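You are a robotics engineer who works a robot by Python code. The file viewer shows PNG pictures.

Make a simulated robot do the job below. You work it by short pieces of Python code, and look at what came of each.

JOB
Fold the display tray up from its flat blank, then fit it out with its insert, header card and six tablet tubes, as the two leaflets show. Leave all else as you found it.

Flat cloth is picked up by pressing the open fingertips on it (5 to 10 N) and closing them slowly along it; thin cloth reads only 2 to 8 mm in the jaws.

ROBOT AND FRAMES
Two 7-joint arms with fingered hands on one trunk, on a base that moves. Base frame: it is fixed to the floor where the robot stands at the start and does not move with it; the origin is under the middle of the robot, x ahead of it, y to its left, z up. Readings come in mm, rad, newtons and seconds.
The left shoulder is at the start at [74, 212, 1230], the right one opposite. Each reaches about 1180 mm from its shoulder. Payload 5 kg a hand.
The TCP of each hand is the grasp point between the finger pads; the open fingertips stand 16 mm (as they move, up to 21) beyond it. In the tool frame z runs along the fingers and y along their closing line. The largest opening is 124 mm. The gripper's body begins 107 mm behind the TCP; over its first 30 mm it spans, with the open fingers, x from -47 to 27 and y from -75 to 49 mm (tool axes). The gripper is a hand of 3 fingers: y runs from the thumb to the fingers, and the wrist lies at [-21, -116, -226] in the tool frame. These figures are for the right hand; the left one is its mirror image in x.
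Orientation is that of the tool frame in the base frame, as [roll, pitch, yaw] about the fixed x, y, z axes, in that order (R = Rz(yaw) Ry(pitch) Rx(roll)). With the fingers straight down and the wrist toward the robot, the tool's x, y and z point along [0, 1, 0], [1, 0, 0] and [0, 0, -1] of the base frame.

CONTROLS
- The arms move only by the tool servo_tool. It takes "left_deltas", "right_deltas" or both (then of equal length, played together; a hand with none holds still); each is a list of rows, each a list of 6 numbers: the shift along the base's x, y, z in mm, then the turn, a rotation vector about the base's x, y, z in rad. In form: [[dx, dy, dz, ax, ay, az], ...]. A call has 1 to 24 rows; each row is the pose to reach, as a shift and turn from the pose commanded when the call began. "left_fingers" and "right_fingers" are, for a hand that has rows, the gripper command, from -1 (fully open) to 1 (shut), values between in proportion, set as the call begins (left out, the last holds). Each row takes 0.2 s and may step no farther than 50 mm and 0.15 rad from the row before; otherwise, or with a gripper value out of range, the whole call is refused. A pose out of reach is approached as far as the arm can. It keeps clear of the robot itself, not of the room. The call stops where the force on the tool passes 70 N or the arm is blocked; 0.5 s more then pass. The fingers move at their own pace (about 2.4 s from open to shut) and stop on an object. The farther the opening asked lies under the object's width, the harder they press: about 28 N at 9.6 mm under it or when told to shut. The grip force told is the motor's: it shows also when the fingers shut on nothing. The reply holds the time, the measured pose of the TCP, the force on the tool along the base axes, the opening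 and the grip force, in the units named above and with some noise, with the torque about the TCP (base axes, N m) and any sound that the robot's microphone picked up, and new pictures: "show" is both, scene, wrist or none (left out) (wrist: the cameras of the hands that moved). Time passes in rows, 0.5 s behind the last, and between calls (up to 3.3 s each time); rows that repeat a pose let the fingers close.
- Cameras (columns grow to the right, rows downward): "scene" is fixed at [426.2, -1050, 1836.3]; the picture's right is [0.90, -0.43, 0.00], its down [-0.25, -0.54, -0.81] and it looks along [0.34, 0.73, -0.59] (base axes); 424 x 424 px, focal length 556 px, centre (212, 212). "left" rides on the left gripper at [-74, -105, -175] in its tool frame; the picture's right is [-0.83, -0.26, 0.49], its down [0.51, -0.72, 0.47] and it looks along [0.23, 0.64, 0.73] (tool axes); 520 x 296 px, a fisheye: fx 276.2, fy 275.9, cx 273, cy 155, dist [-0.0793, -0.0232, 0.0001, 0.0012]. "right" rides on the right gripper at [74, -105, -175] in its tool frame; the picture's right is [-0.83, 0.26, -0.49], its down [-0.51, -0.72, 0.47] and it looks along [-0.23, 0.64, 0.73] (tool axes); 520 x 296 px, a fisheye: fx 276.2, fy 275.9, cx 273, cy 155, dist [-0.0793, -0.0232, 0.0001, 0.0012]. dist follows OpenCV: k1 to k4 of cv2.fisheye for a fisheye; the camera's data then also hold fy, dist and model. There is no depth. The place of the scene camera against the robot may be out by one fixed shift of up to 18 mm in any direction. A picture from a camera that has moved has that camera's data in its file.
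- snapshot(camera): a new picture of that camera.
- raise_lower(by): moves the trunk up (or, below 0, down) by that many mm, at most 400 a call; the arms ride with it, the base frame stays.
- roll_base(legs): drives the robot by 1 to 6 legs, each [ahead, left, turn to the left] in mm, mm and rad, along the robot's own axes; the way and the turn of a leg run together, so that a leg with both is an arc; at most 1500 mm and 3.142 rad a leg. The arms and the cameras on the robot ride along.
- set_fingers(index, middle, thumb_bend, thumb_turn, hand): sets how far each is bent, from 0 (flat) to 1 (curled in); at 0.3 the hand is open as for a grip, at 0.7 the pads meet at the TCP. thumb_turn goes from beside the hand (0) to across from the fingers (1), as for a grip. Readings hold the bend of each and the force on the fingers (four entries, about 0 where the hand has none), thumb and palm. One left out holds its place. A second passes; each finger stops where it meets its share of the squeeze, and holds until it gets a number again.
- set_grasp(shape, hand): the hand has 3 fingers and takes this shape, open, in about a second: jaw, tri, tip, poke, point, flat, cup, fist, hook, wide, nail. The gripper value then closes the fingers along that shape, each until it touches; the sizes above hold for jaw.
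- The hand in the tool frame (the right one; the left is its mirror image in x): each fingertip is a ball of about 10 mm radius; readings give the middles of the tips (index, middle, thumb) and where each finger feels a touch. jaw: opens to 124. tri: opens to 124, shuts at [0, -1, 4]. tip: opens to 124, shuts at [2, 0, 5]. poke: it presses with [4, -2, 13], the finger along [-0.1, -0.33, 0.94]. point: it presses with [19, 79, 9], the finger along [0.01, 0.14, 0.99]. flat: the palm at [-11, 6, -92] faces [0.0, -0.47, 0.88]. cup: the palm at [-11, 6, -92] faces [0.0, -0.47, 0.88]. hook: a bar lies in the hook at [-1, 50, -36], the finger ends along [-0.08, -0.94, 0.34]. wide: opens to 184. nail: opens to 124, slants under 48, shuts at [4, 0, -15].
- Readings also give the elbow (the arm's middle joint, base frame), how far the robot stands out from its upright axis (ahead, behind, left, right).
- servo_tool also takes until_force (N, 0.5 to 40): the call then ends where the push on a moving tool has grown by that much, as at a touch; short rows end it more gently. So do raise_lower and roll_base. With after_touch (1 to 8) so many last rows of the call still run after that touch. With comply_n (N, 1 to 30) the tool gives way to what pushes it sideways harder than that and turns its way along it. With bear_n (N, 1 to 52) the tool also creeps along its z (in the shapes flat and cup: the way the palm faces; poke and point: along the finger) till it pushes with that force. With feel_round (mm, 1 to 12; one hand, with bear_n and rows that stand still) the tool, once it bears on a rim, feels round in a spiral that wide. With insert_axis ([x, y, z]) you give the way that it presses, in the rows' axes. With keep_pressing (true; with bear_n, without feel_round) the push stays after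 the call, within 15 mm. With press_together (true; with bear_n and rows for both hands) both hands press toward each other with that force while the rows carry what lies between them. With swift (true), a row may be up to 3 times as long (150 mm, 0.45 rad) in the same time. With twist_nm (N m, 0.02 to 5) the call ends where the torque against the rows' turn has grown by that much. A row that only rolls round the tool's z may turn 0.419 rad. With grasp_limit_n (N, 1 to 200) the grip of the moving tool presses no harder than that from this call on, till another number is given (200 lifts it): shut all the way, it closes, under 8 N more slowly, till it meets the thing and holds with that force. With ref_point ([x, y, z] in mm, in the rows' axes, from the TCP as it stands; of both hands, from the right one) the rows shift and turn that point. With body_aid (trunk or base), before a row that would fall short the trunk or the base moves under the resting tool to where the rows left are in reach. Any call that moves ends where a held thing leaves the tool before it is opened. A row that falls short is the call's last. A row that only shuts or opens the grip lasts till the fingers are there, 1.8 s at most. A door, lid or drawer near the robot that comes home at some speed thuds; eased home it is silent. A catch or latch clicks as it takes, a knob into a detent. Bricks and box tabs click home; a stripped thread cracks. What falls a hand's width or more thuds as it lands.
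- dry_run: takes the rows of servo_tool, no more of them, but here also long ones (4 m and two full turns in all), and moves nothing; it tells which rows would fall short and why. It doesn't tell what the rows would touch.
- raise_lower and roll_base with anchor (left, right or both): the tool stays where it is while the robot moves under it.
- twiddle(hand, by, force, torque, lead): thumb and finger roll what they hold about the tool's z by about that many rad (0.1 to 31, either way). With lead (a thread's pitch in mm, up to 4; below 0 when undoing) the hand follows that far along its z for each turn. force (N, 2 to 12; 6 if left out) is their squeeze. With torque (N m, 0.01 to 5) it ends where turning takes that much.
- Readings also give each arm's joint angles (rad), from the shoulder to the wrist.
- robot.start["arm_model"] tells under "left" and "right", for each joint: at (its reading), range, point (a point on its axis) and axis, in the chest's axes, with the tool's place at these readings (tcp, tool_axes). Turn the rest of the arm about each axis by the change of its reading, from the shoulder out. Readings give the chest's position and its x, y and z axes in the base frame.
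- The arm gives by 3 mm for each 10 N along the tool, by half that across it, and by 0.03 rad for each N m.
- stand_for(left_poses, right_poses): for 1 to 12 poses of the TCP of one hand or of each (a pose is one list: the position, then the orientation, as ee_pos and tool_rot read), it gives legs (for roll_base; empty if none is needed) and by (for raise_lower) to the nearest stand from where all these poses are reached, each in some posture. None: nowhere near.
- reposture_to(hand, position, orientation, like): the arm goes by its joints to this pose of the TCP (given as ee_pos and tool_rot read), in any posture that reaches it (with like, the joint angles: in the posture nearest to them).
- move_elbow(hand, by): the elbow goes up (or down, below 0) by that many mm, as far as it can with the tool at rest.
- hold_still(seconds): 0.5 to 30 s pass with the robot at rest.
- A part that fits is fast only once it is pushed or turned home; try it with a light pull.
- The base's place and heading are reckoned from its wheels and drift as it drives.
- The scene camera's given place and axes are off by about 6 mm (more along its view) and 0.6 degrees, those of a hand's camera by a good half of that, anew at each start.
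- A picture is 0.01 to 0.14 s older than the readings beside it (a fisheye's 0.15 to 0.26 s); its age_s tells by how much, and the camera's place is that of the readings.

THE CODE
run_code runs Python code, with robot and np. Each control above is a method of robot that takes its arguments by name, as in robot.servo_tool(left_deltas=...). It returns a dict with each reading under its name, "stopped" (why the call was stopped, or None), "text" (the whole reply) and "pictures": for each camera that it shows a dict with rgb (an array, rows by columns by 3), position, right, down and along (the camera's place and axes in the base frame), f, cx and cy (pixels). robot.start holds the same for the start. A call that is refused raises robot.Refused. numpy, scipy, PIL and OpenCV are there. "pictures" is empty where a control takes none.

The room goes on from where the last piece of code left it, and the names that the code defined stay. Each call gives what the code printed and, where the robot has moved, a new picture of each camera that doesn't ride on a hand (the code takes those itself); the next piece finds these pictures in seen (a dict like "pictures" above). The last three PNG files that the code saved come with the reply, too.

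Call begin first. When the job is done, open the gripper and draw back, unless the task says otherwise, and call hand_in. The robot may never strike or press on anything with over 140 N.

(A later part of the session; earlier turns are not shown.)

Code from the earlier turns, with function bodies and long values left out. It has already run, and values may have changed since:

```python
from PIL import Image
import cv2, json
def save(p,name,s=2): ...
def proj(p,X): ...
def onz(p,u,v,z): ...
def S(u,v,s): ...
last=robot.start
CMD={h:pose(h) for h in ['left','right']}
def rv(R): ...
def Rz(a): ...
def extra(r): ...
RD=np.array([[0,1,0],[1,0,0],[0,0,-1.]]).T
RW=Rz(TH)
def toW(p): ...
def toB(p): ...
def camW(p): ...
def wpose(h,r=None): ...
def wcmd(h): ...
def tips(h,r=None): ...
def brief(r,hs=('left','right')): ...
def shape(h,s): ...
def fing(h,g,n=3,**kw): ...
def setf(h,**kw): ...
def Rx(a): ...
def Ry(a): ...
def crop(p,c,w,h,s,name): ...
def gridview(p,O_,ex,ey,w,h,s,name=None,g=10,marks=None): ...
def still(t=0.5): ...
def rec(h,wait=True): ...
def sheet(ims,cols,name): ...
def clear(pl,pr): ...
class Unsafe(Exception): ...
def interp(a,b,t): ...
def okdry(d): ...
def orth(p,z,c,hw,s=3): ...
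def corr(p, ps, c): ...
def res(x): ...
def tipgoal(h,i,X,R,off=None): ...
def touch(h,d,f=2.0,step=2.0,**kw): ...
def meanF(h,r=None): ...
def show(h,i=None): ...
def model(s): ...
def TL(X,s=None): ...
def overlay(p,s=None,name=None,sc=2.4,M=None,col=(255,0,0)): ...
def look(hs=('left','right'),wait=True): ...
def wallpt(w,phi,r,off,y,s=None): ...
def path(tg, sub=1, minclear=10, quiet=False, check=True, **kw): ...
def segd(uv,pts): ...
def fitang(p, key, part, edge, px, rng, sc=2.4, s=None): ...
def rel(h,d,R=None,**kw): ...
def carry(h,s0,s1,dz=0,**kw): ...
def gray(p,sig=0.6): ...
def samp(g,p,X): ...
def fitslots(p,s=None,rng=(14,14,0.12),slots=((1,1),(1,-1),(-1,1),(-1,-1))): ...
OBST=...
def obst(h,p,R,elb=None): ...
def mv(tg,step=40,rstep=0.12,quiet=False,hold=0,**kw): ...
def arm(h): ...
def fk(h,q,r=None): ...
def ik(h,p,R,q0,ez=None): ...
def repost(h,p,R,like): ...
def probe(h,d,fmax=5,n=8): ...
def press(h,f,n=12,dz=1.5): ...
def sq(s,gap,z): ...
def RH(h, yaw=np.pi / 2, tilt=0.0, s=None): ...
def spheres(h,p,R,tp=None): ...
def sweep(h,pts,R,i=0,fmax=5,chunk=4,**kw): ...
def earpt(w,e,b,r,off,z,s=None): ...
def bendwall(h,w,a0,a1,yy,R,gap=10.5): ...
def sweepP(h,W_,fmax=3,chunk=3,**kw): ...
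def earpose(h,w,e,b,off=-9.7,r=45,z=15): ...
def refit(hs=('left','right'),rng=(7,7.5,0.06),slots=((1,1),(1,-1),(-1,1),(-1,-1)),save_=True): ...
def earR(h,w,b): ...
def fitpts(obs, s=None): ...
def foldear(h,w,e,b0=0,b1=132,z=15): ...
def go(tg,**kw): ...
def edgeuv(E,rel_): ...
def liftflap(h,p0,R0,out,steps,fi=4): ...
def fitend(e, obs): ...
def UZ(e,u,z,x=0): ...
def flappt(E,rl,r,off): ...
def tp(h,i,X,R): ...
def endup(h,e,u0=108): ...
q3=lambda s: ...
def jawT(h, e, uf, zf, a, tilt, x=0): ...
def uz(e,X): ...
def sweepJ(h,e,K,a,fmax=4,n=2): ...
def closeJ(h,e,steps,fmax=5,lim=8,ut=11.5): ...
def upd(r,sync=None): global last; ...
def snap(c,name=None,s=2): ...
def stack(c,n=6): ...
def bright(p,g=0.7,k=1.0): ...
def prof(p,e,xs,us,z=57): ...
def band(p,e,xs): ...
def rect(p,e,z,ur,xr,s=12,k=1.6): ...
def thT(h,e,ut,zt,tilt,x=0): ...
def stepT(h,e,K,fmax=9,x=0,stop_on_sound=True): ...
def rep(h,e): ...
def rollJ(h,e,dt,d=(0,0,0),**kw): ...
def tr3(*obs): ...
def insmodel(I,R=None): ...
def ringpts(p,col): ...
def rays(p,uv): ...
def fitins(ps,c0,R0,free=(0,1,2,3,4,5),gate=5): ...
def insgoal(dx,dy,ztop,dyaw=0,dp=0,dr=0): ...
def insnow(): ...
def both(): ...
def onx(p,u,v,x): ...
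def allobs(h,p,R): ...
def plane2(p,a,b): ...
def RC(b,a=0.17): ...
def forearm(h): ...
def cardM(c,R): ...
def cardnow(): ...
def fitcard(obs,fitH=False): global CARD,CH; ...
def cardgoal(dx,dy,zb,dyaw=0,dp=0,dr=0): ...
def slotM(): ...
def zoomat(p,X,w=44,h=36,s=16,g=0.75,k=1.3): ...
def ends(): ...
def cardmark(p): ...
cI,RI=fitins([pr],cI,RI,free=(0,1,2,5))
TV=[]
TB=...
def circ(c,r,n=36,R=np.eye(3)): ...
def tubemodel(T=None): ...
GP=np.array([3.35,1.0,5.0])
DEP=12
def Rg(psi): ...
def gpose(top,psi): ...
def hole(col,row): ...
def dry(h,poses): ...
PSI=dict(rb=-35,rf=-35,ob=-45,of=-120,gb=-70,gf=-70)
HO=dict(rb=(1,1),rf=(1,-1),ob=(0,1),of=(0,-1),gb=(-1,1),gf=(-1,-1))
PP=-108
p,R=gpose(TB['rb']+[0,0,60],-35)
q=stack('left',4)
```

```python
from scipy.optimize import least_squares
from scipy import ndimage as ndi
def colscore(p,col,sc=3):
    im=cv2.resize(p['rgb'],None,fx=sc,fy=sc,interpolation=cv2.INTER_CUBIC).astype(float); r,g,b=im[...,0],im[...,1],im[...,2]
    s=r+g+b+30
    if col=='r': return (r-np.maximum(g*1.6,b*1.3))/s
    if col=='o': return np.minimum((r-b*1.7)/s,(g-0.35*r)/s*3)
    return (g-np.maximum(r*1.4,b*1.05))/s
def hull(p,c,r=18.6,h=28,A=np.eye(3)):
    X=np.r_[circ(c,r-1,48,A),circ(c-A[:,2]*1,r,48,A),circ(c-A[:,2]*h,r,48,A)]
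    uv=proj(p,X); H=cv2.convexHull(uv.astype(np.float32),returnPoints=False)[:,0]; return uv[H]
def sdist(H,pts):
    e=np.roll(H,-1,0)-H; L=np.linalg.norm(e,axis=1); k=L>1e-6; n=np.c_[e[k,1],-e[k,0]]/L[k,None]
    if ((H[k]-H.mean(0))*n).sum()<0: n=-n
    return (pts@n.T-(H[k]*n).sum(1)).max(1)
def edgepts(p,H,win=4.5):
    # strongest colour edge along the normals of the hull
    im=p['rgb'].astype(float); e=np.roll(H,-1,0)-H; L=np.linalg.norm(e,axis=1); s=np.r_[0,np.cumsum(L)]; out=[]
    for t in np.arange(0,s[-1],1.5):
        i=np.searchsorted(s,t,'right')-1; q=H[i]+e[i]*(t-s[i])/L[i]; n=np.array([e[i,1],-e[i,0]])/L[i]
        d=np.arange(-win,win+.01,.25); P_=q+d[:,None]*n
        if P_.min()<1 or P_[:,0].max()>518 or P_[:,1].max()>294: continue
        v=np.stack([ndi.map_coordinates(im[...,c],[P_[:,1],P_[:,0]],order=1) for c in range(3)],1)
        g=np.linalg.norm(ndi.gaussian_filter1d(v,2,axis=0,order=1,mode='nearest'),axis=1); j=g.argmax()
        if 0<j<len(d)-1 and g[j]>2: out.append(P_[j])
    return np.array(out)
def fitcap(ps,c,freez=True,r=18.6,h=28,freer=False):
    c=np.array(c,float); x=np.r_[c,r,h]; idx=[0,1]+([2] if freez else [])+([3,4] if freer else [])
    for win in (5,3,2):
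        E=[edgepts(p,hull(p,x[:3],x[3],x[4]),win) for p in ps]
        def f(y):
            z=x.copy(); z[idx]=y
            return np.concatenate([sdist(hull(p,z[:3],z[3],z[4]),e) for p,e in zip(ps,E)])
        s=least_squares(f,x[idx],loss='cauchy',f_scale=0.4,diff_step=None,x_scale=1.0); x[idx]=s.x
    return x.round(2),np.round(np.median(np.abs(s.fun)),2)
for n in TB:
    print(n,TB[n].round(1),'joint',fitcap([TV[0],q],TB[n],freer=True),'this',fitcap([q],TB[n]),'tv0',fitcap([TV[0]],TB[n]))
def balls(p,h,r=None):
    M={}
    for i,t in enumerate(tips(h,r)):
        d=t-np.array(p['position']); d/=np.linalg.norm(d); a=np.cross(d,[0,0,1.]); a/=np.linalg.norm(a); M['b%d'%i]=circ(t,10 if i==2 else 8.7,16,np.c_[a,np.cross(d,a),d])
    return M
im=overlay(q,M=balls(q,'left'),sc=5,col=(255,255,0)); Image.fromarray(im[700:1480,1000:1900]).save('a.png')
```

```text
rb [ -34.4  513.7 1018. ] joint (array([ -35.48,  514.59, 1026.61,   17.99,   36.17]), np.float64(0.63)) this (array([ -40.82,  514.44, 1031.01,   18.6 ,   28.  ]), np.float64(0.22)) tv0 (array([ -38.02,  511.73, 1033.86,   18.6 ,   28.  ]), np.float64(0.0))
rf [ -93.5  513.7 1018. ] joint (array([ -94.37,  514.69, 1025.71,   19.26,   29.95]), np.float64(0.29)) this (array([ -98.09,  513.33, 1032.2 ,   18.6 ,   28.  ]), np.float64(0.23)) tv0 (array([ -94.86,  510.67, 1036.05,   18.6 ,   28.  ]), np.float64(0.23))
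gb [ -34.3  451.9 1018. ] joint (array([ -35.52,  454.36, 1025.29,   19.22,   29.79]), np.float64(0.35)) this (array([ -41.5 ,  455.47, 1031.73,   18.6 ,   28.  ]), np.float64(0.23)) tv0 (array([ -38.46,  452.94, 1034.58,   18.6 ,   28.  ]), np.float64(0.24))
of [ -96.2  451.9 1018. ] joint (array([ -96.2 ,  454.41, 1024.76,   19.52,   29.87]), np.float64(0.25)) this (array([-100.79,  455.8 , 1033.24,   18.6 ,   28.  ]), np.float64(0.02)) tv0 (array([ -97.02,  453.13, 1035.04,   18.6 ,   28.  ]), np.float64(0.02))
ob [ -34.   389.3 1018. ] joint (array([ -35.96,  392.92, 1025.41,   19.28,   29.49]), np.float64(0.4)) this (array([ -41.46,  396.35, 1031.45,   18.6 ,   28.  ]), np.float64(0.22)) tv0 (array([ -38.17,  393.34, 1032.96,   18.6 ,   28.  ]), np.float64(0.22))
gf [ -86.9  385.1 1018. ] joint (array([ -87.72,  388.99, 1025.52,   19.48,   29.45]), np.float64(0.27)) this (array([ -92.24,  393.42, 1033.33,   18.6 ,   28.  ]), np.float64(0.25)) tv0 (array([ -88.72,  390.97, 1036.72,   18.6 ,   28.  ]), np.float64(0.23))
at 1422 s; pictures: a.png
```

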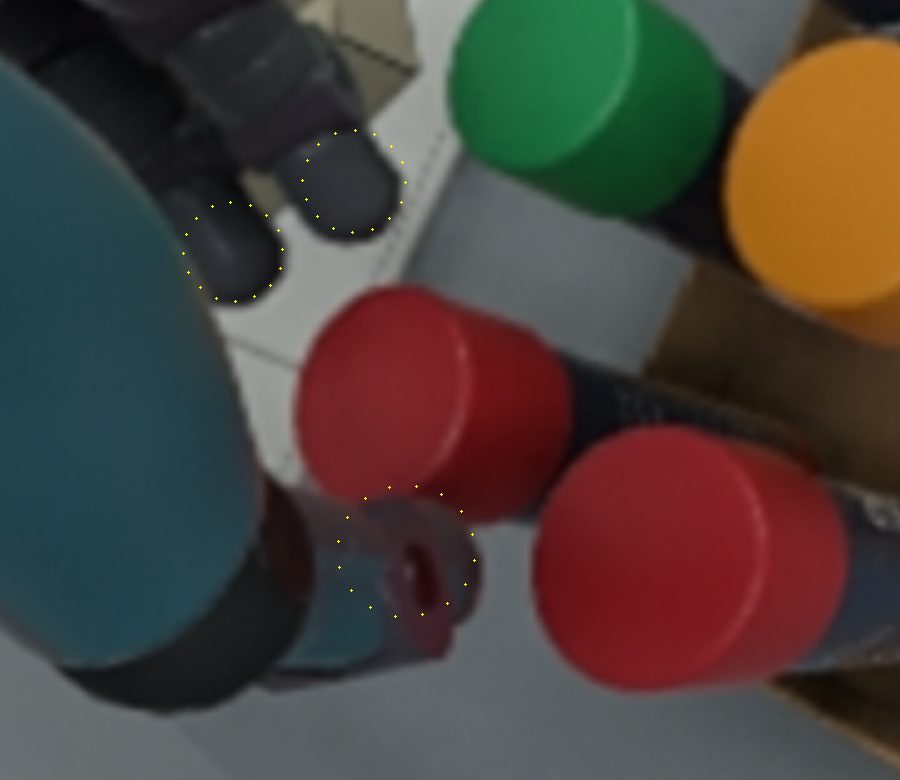

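```python
q0=q
for n in ('ob','gb','rf'): print(n,fitcap([TV[0],TV[1],q0],TB[n]+[0,0,4],freer=True))
rel('left',[0,0,15],step=8,quiet=True)
fing('left',0.7,5)
p,R=wcmd('left'); tl=np.array(last['left_fingertips'])
tgt=np.array([-35.5,514.5,1018+8.7+22])
go({'left':(tgt-R@tl[0],R)},step=8); still(0.5)
q1=stack('left',4); tq1=tips('left')
r=rel('left',[0,0,-28],step=1.5,until_force=1.2)
still(0.5); brief(last,['left']); zt=tips('left')[0][2]-8.7; print('cap top',zt)
q2=stack('left',3); save(q2,'a.png',3)
rel('left',[0,0,20],step=5,quiet=True)
```

```text
ob (array([ -34.31,  389.47, 1020.9 ,   19.81,   29.27]), np.float64(0.28))
gb (array([ -34.31,  452.41, 1023.08,   19.18,   34.99]), np.float64(0.48))
rf (array([ -93.44,  515.04, 1023.81,   19.52,   29.99]), np.float64(0.29))
t=1426.0 stop=None
 l p=[-49.2, 529.6, 1054.5] F=[0.2, -0.8, 0.0] T=[-0.05, 0.02, -0.01] w=17.1 g=0.1 ff=[0.1, 0.0, 0.0, 0.0, 0.0, 0.0] tips=[[-37.2, 513.2, 1048.5], [-24.2, 532.3, 1053.6], [-65.1, 541.4, 1049.9]]
  [msg] 1429.1 stopped in row 10 (left hand): the force on the tool changed by as much as was asked; the commanded pose now lies on the row's line, as far along as the tool got
t=1429.1 stop=stopped in row 10 (left hand): the force on the tool changed by as much as was asked; the commanded pose now lies on the row's line, as far along as the tool got
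 l p=[-48.6, 530.1, 1043.2] F=[0.5, 0.8, 1.8] T=[-0.03, -0.02, -0.01] w=17.4 g=0.0 ff=[0.4, 0.0, 0.1, 0.0, 0.0, 0.0] tips=[[-37.5, 514.4, 1035.9], [-23.5, 532.9, 1042.2], [-64.5, 542.0, 1038.6]]
  >> stopped in row 10 (left hand): the force on the tool changed by as much as was asked; the commanded pose now lies on the row's line, as far along as the tool got
t=1429.6 stop=None
 l p=[-48.6, 530.1, 1043.2] F=[0.1, 0.3, 0.3] T=[0.0, 0.0, 0.01] w=17.4 g=0.0 ff=[0.2, 0.0, 0.1, 0.0, 0.0, 0.0] tips=[[-37.5, 514.4, 1035.9], [-23.5, 532.9, 1042.2], [-64.5, 542.0, 1038.6]]
cap top 1027.1773246638977
at 1431 s; pictures: scene, a.png
```

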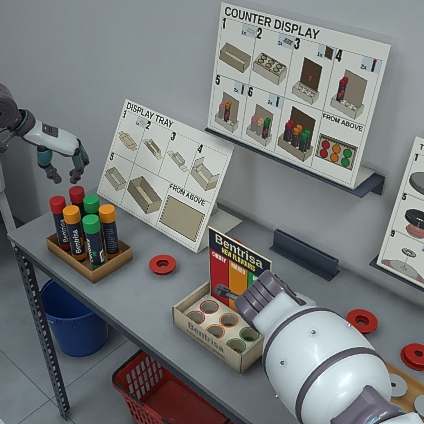

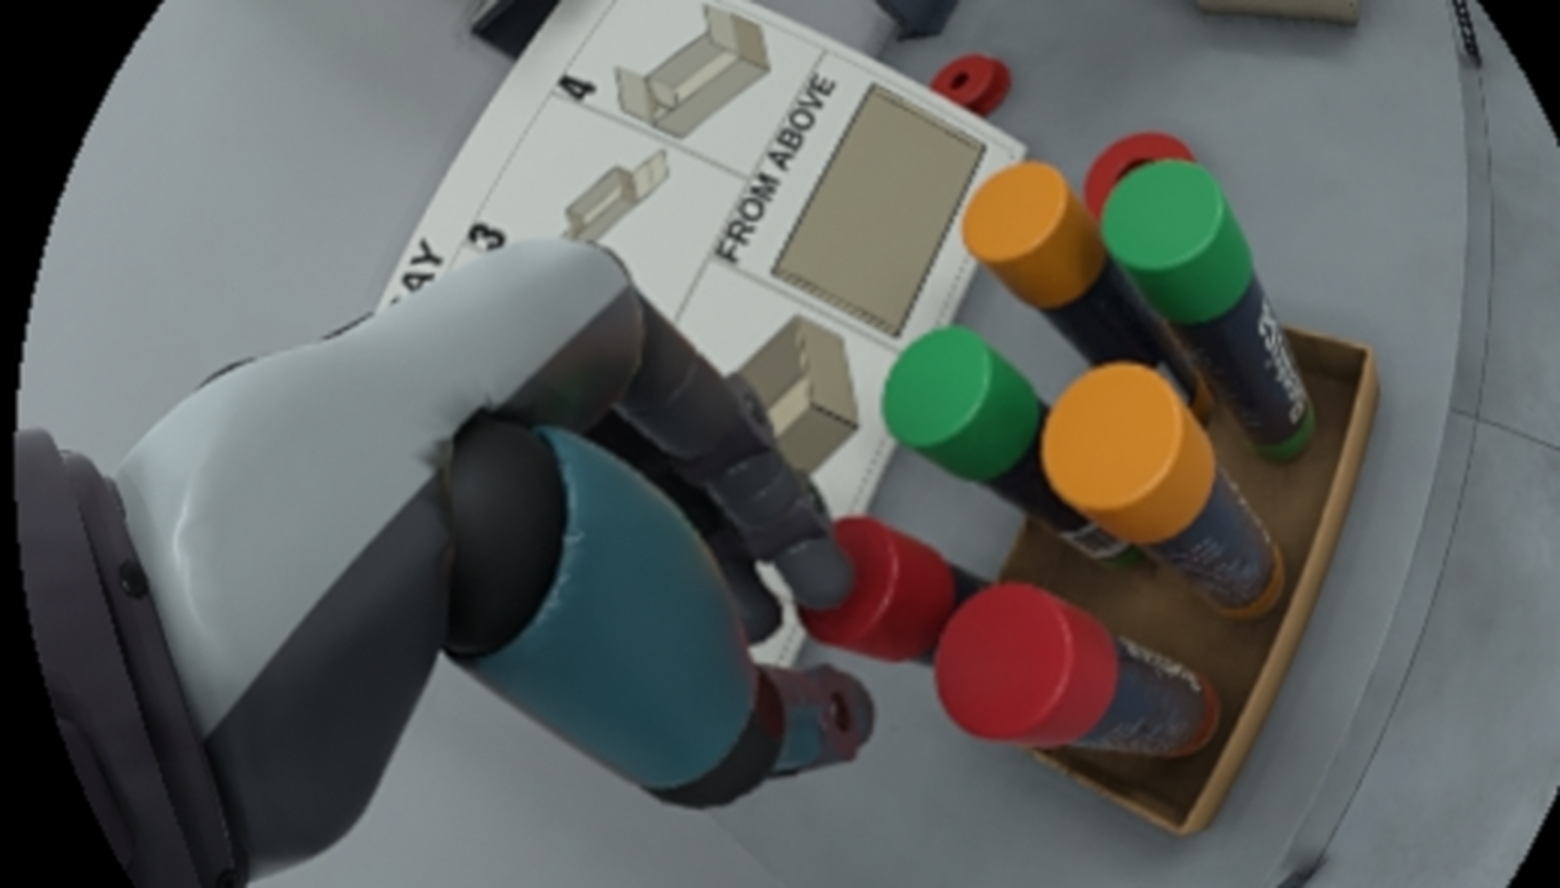

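```python
ZT=1026.5; CR=19.15; CH=29.5
for n in TB:
    c=np.r_[TB[n][:2]+[-2,2],ZT]
    a=[fitcap([v],c,freez=False,r=CR,h=CH) for v in (TV[0],q0,q1,q2)]
    print(n,[(x[0][:2].tolist(),float(x[1])) for x in a])
    TB[n]=np.r_[np.median([x[0][:2] for x in a[1:]],0),ZT]
fing('left',0.22,5)
go({'left':gpose(TB['rb']+[0,0,30],-35)},step=6); still(0.5)
q=stack('left',4); c=fitcap([q],TB['rb'],freez=False,r=CR,h=CH); print(c)
p,R=wpose('left'); print('grip axis',(p+R@GP).round(1))
overlay(q,name='a.png',M={n:circ(c,CR) for n,c in TB.items()},sc=3,col=(255,255,255))
```

```text
rb [([-35.81, 512.82], 0.0), ([-36.6, 515.52], 0.24), ([-37.09, 514.86], 0.27), ([-36.51, 515.77], 0.28)]
rf [([-94.18, 512.18], 0.22), ([-94.87, 514.58], 0.25), ([-95.36, 513.97], 0.24), ([-94.9, 514.72], 0.01)]
gb [([-36.07, 452.1], 0.25), ([-36.6, 454.66], 0.24), ([-37.17, 454.08], 0.24), ([-36.65, 455.0], 0.24)]
of [([-96.55, 452.3], 0.02), ([-97.15, 454.72], 0.25), ([-97.42, 454.17], 0.24), ([-96.93, 455.05], 0.24)]
ob [([-36.26, 391.04], 0.23), ([-36.82, 393.65], 0.23), ([-37.29, 393.07], 0.24), ([-36.62, 394.26], 0.29)]
gf [([-87.88, 387.23], 0.25), ([-88.27, 389.64], 0.25), ([-88.56, 389.03], 0.22), ([-87.87, 390.03], 0.22)]
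t=1434.3 stop=None
 l p=[-40.6, 512.3, 1047.0] F=[0.1, 0.4, -0.1] T=[0.01, -0.01, 0.0] w=45.5 g=0.1 ff=[0.1, 0.0, 0.0, 0.0, 0.1, 0.0] tips=[[-16.2, 487.2, 1040.3], [-3.2, 506.4, 1045.5], [-68.7, 533.5, 1043.7]]
(array([ -37.43,  514.53, 1026.5 ,   19.15,   29.5 ]), np.float64(0.45))
grip axis [ -37.1  515.4 1043. ]
at 1435 s; pictures: scene, a.png
```

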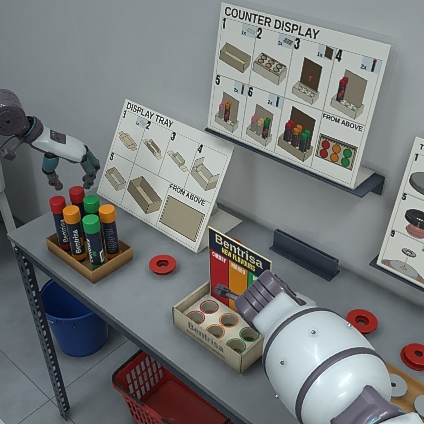

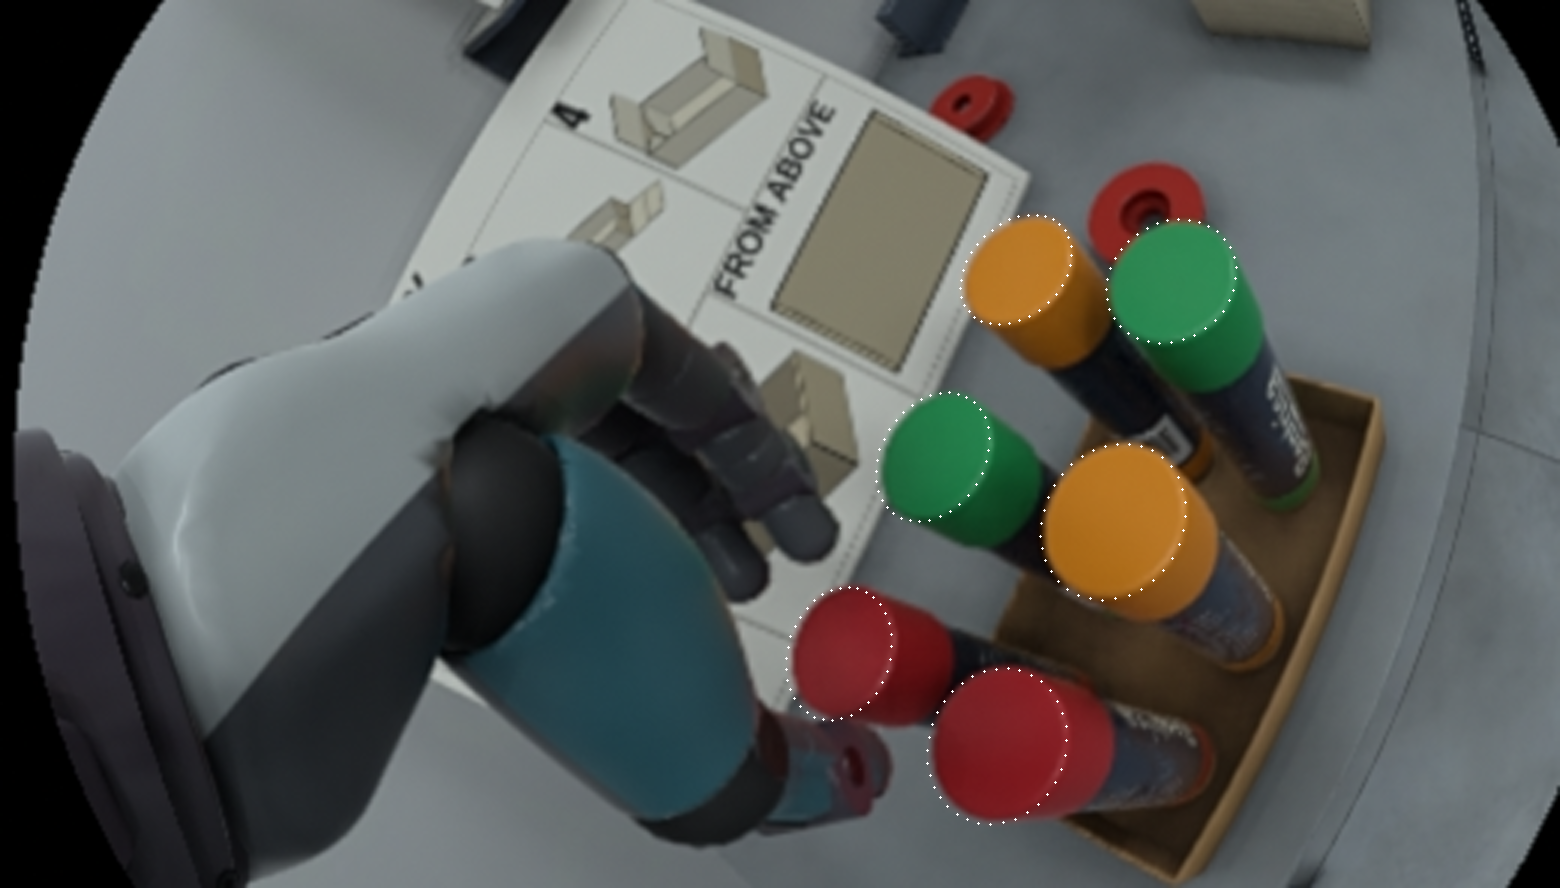

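```python
r=rel('left',[0,0,-29],step=3,until_force=2.0)
if not r['stopped']:
    q=stack('left',3); print(fitcap([q],TB['rb'],freez=False,r=CR,h=CH)); p,R=wpose('left'); print('grip axis',(p+R@GP).round(1))
    fing('left',1.0,8,grasp_limit_n=7); still(0.5); brief(last,['left']); print(last['left_fingertips'])
q=stack('left',3); overlay(q,name='a.png',M=tubemodel(),sc=3,col=(255,255,255))
```

```text
t=1437.3 stop=None
 l p=[-40.2, 513.4, 1021.1] F=[-0.1, -0.5, -0.2] T=[0.02, 0.05, -0.02] w=45.4 g=0.1 ff=[0.0, 0.0, 0.0, 0.0, 0.2, 0.1] tips=[[-15.9, 488.2, 1014.4], [-2.8, 507.4, 1019.6], [-68.4, 534.6, 1017.8]]
(array([ -37.35,  513.58, 1026.5 ,   19.15,   29.5 ]), np.float64(0.28))
grip axis [ -36.9  516.4 1017. ]
t=1440.0 stop=None
 l p=[-40.5, 514.4, 1020.2] F=[-0.2, -0.7, 0.4] T=[0.0, 0.01, -0.01] w=35.6 g=5.4 ff=[2.3, 1.2, 0.0, 0.0, 3.6, 0.1] tips=[[-22.8, 492.6, 1013.5], [-8.6, 512.2, 1018.7], [-60.8, 530.1, 1017.3]]
[[-9.0, 27.0, 4.7], [15.8, 27.4, 4.9], [0.6, -25.6, 3.3]]
at 1440 s; pictures: scene, a.png
```

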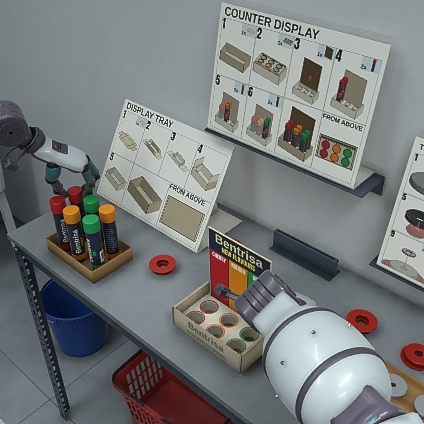

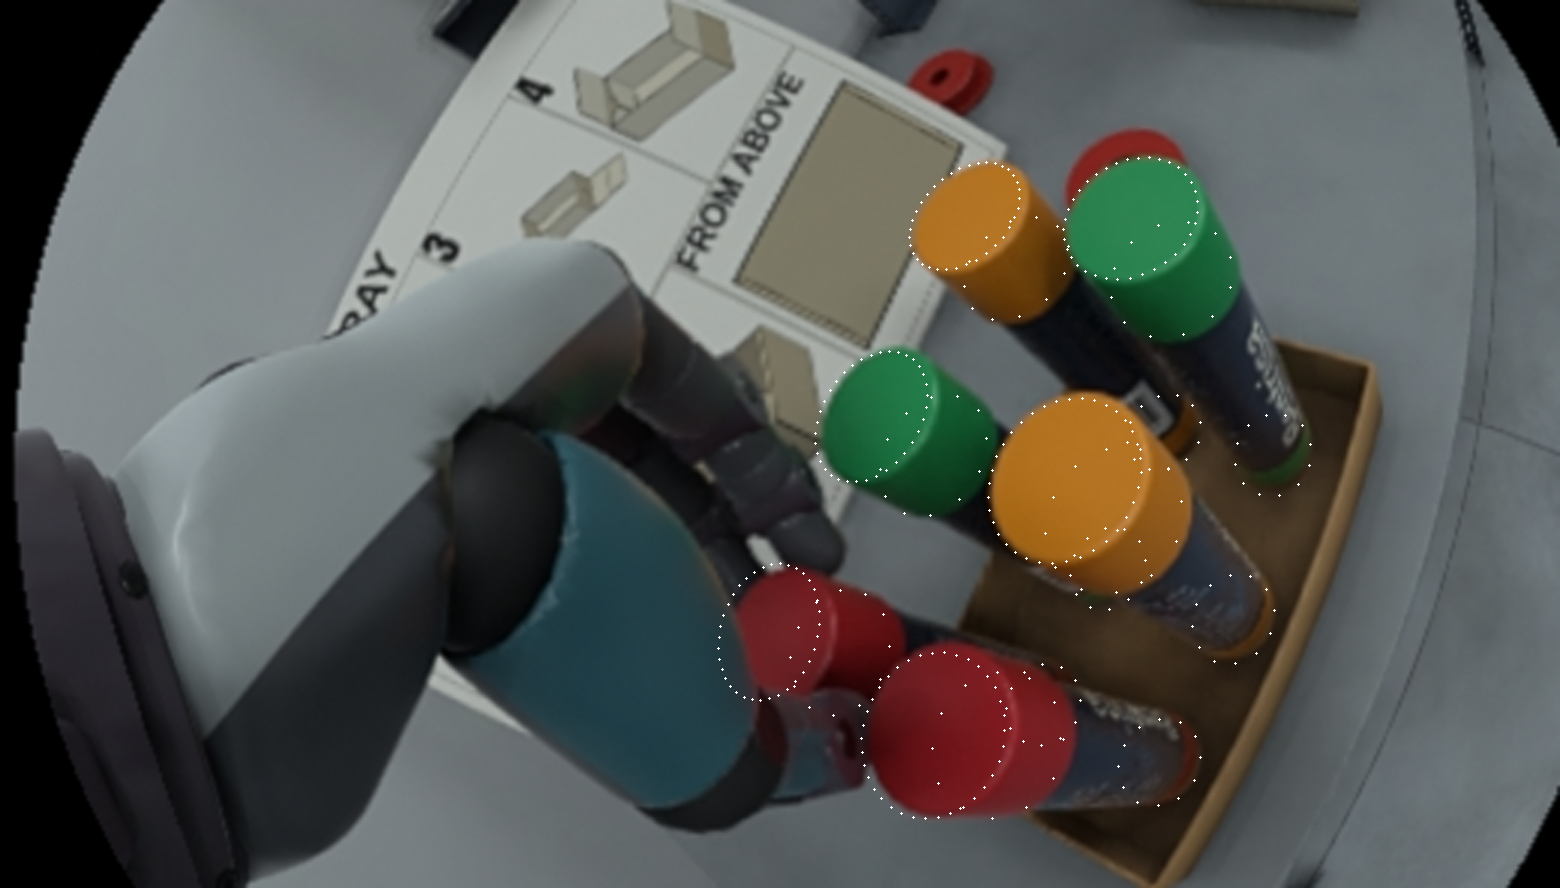

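```python
fing('left',1.0,4,grasp_limit_n=13)
r=still(1.5); F0=RW.T@np.array(r['left_ft_force']); brief(r,['left'])
rel('left',[0,0,15],step=3,quiet=True)
r=still(1.5); brief(r,['left']); print(last['left_fingertips'])
q=stack('left',3); save(q,'a.png',3)
```

```text
t=1442.4 stop=None
 l p=[-40.6, 514.4, 1020.1] F=[-0.6, 0.8, -0.8] T=[-0.0, 0.04, 0.02] w=34.6 g=9.6 ff=[4.6, 3.1, 0.1, 0.0, 6.7, 0.0] tips=[[-22.1, 493.4, 1013.2], [-9.4, 512.1, 1019.8], [-60.9, 530.1, 1017.2]]
t=1445.3 stop=None
 l p=[-40.8, 513.6, 1033.9] F=[-0.1, 0.5, -1.5] T=[0.03, 0.01, 0.02] w=33.2 g=12.6 ff=[6.0, 4.2, 0.0, 0.1, 10.5, 0.0] tips=[[-23.5, 492.1, 1026.7], [-9.8, 511.3, 1033.7], [-60.7, 528.4, 1030.6]]
[[-9.1, 26.5, 5.2], [15.4, 26.8, 3.5], [0.0, -24.8, 3.5]]
at 1445 s; pictures: scene, a.png
```

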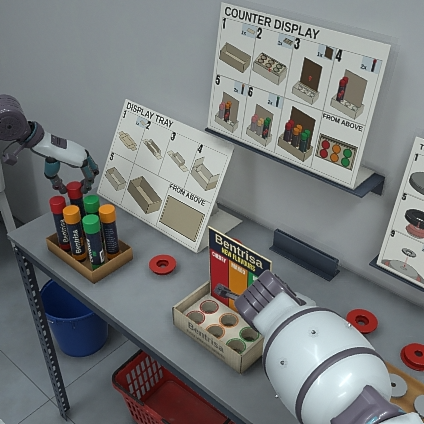

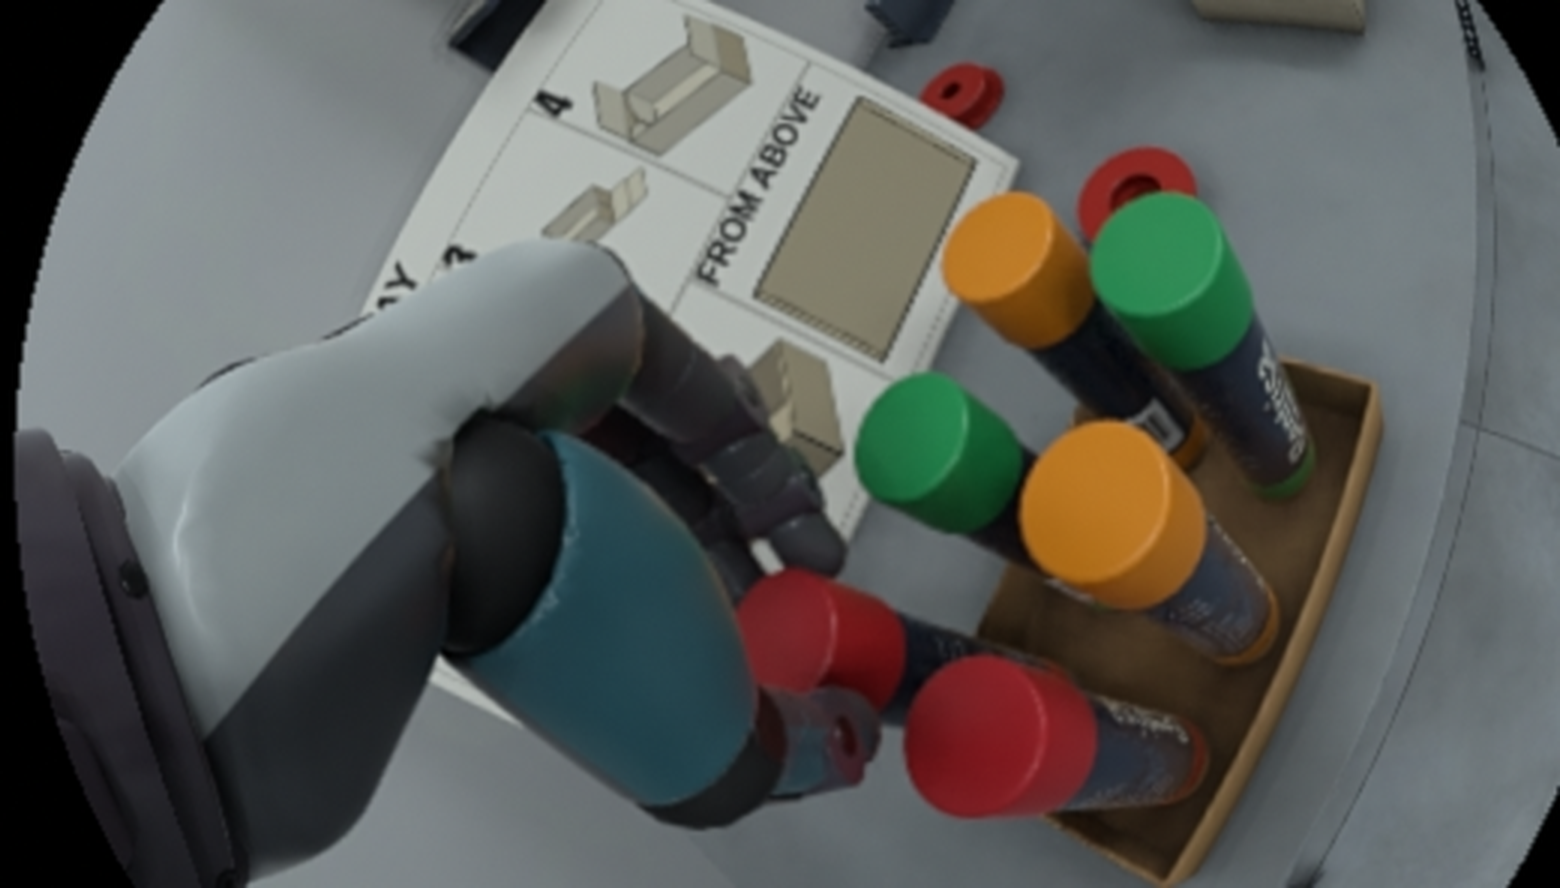

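```python
rel('left',[0,0,50],step=8,quiet=True)
q=snap('left'); save(q,'b.png',2)
rel('left',[0,0,120],step=12)
still(0.5)
q=stack('left',4); save(q,'a.png',3); arm('left')
```

```text
t=1449.5 stop=None
 l p=[-40.8, 512.4, 1203.8] F=[0.2, 0.3, -1.5] T=[-0.01, 0.03, 0.02] w=33.2 g=13.0 ff=[6.1, 4.3, 0.0, 0.0, 10.4, 0.0] tips=[[-23.5, 491.0, 1196.6], [-9.8, 510.1, 1203.6], [-60.8, 527.3, 1200.5]]
left [1.977, 1.367, -1.145, 1.768, 1.581, -1.278, -0.272] [-539.  686. 1265.] (257.78600898321247, 'tip1', 'tent5')
at 1450 s; pictures: scene, b.png, a.png
```

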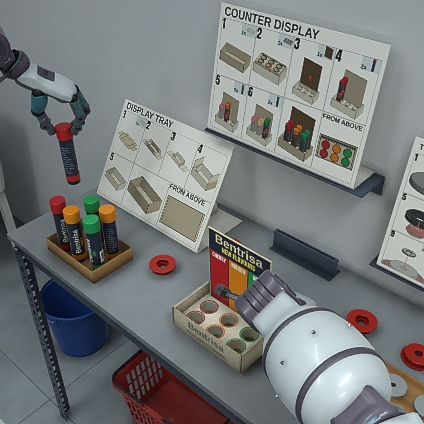

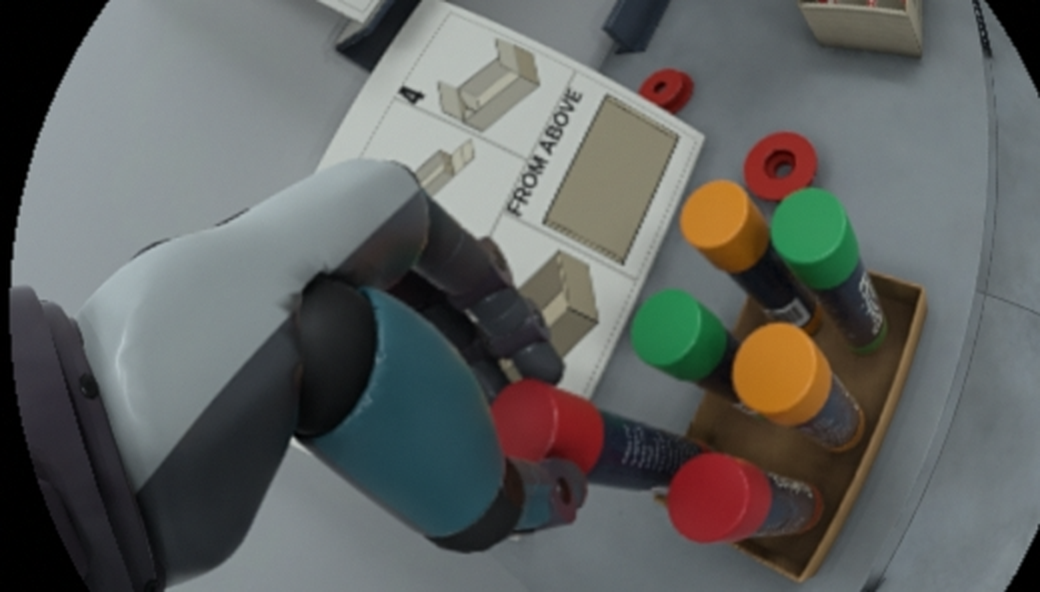

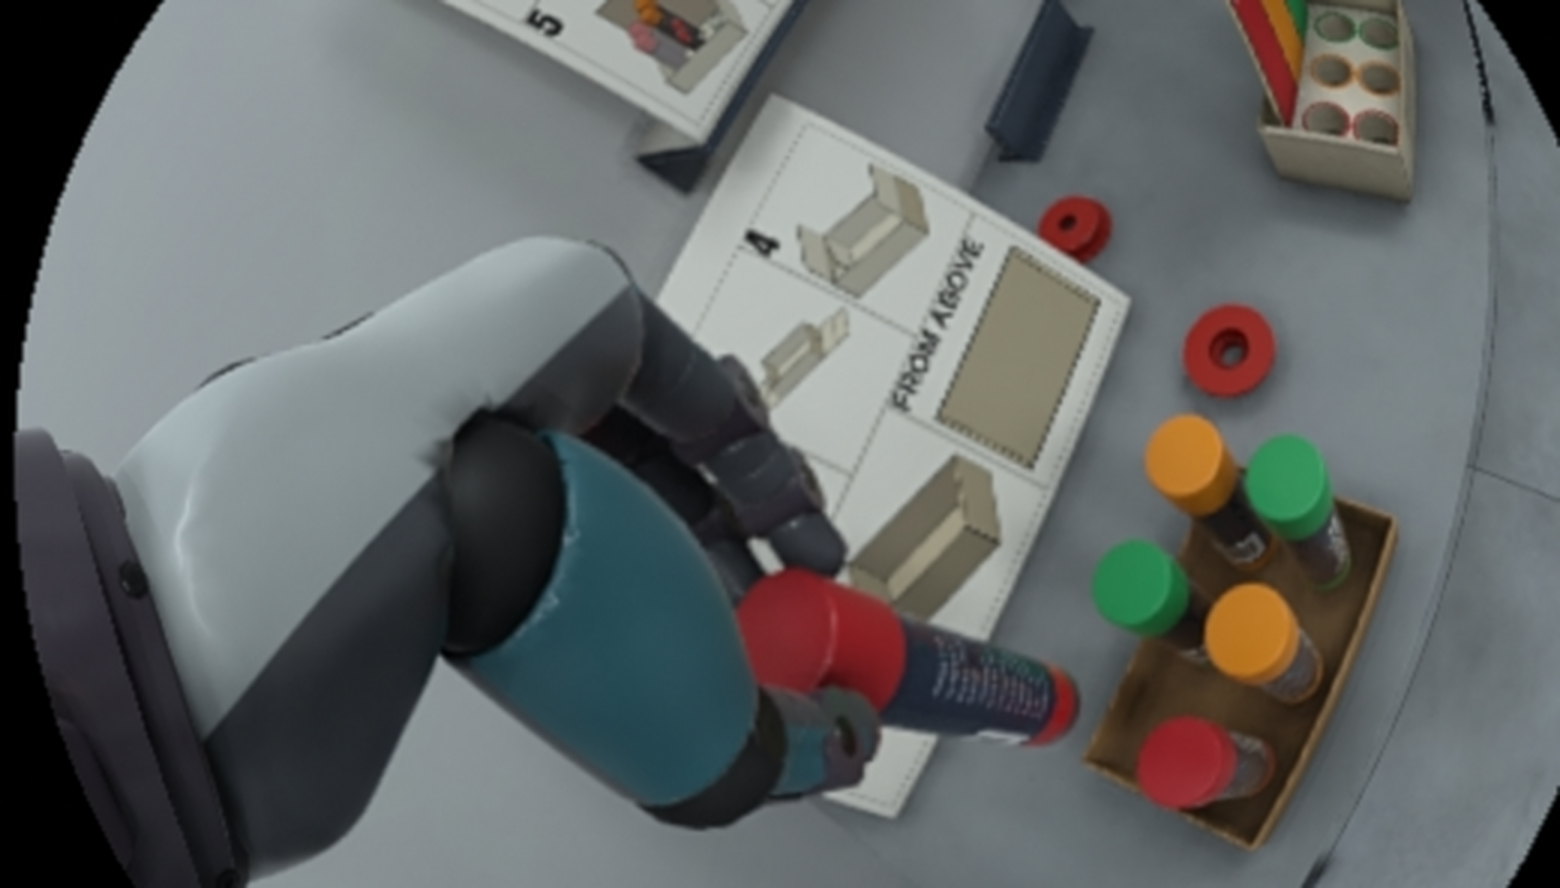

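```python
OBST['tubes']=([-120,365,860],[-15,536,1028])
LT=164.0
def gp(X,psi): R=Rg(psi); return (np.array(X,float)-R@GP,R)
h=hole(1,1); print(h)
go({'left':gp([-55,250,1200],PP)},step=16,rstep=0.07,quiet=True)
go({'left':gp([h[0]-6,h[1]+1,1190],PP)},step=16,quiet=True)
go({'left':gp([h[0]-3,h[1]+1,h[2]+30+LT-9.5],PP)},step=10)
still(0.5)
ql=stack('left',4); qr=stack('right',4); save(ql,'a.png',3); save(qr,'b.png',3); arm('left')
```

```text
[-16.24499175  65.08330956 894.40937332]
t=1459.9 stop=None
 l p=[-22.7, 68.6, 1084.1] F=[0.1, -0.4, -1.5] T=[0.02, 0.0, -0.01] w=33.2 g=13.1 ff=[6.1, 4.5, 0.0, 0.0, 10.4, 0.1] tips=[[-38.2, 45.7, 1077.0], [-14.6, 39.2, 1083.5], [-14.4, 91.9, 1080.7]]
left [1.906, 0.737, -1.295, 1.709, 1.916, -1.234, -1.028] [-293.  518. 1218.] (11.69292401008802, 'tip2', 'header')
at 1460 s; pictures: scene, a.png, b.png
```

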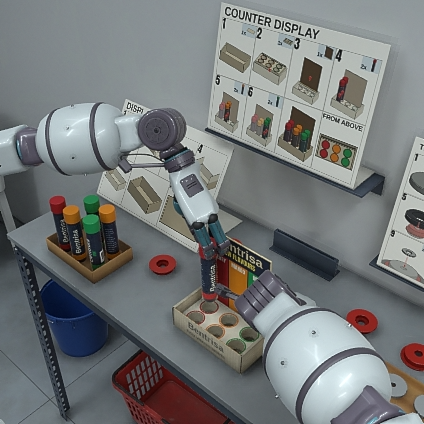

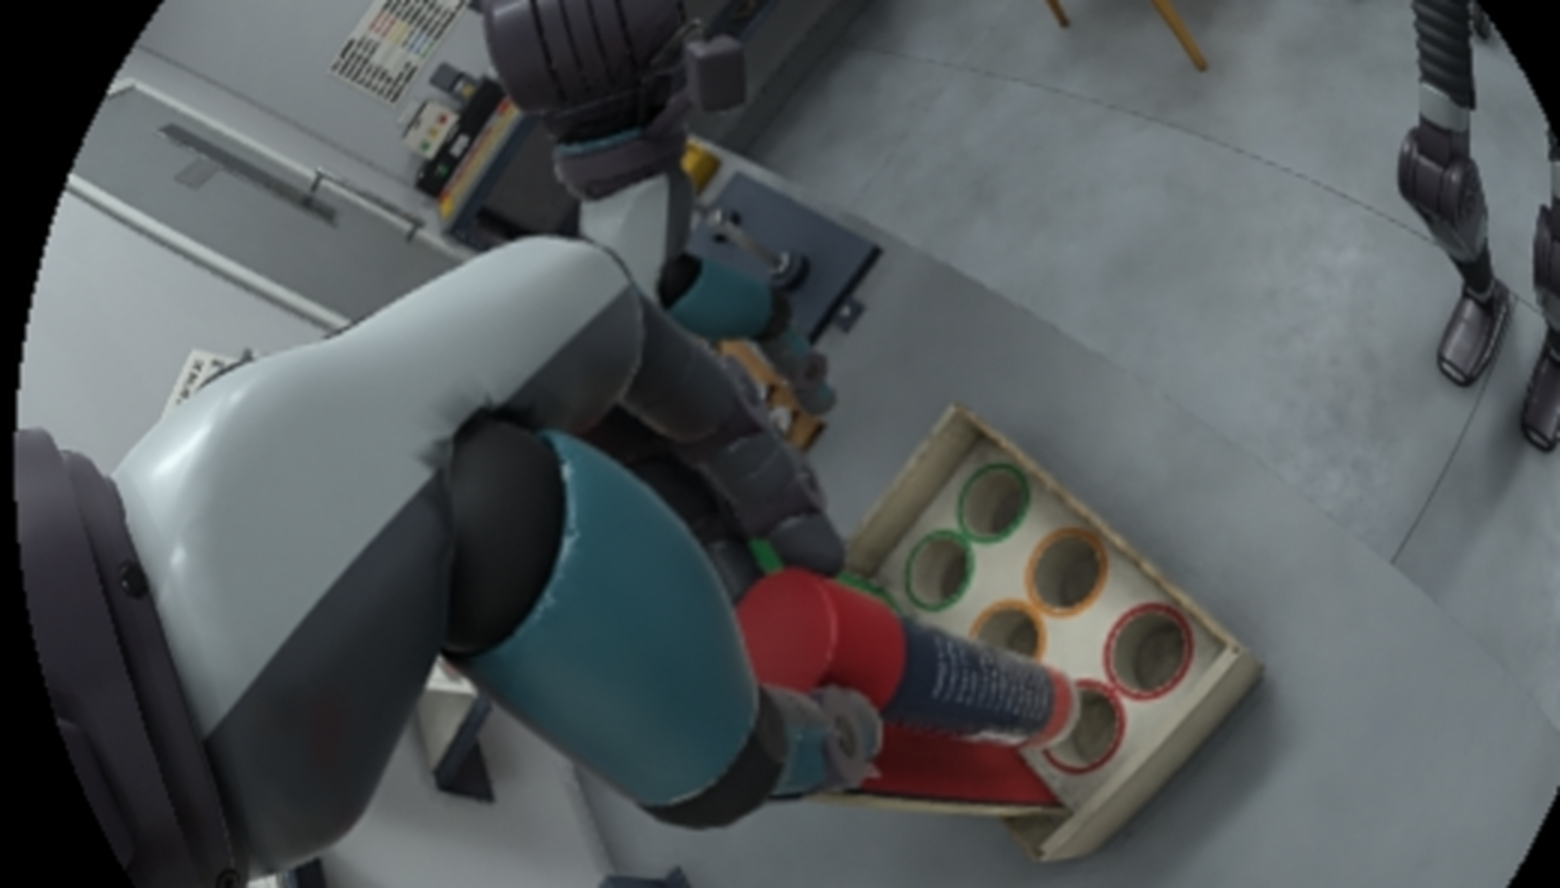

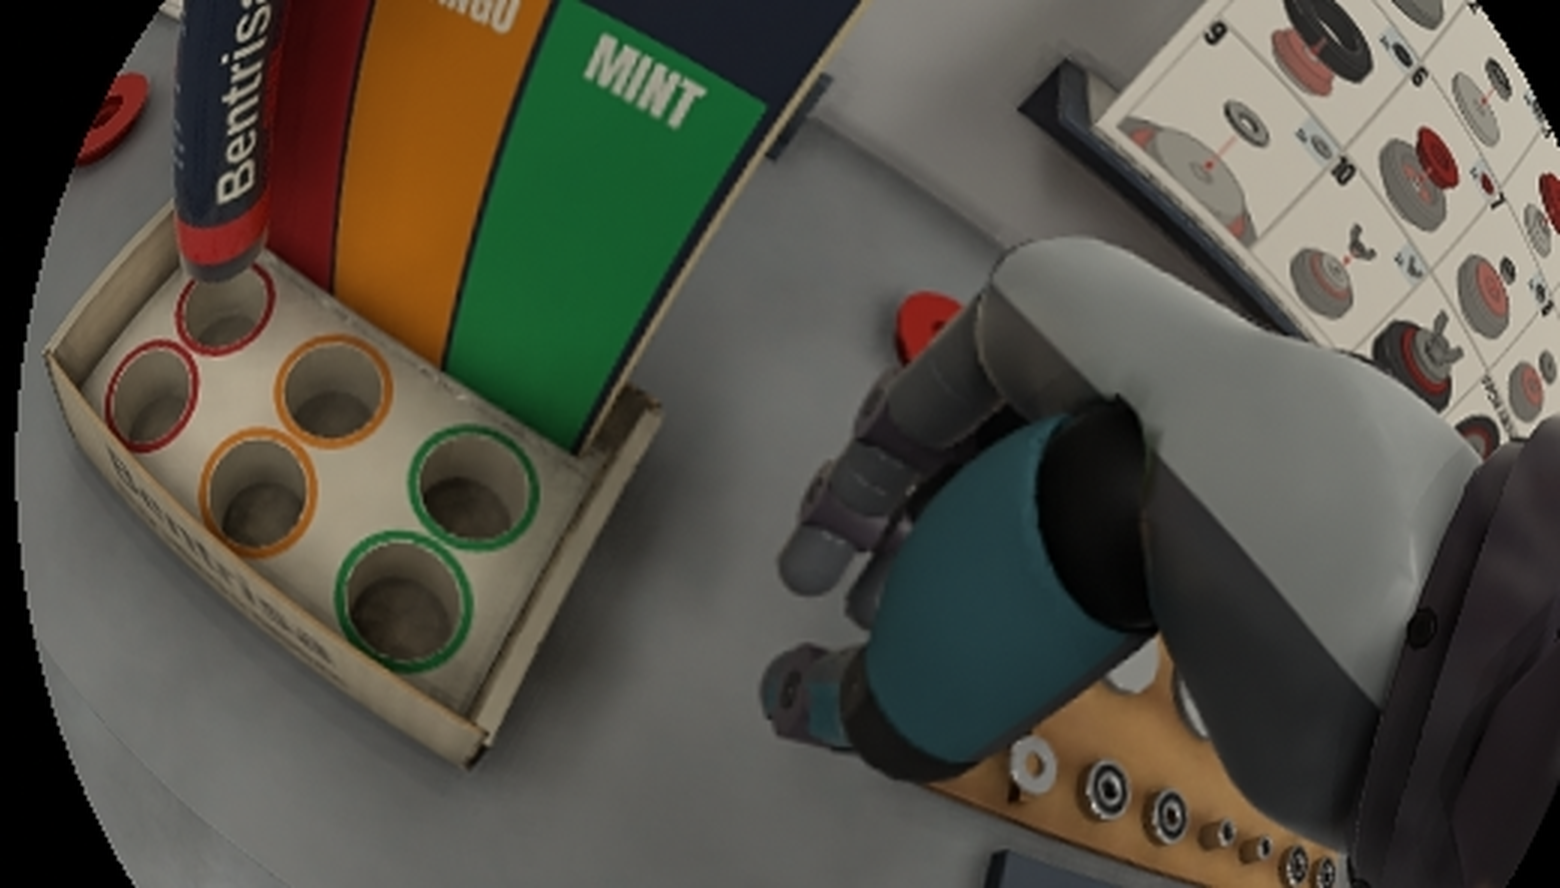

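```python
print(fitins([qr],cI,RI,free=(0,1,2,5))); print(fitins([ql],cI,RI,free=(0,1,2,5)))
```

```text
n [392, 683, 535] rms 0.89
(array([-39.5453983 ,   5.59719981, 894.57650826]), array([[ 0.99991565,  0.0125939 ,  0.00317609],
       [-0.01259177,  0.99992048, -0.00068862],
       [-0.00318451,  0.00064857,  0.99999472]]))
n [140, 90, 11] rms 0.99
(array([-37.32200142,  10.76013196, 895.21093152]), array([[ 0.99994918,  0.00956707,  0.00317816],
       [-0.00956496,  0.99995402, -0.00067901],
       [-0.00318451,  0.00064857,  0.99999472]]))
at 1460 s; pictures: none, as the robot has not moved
```

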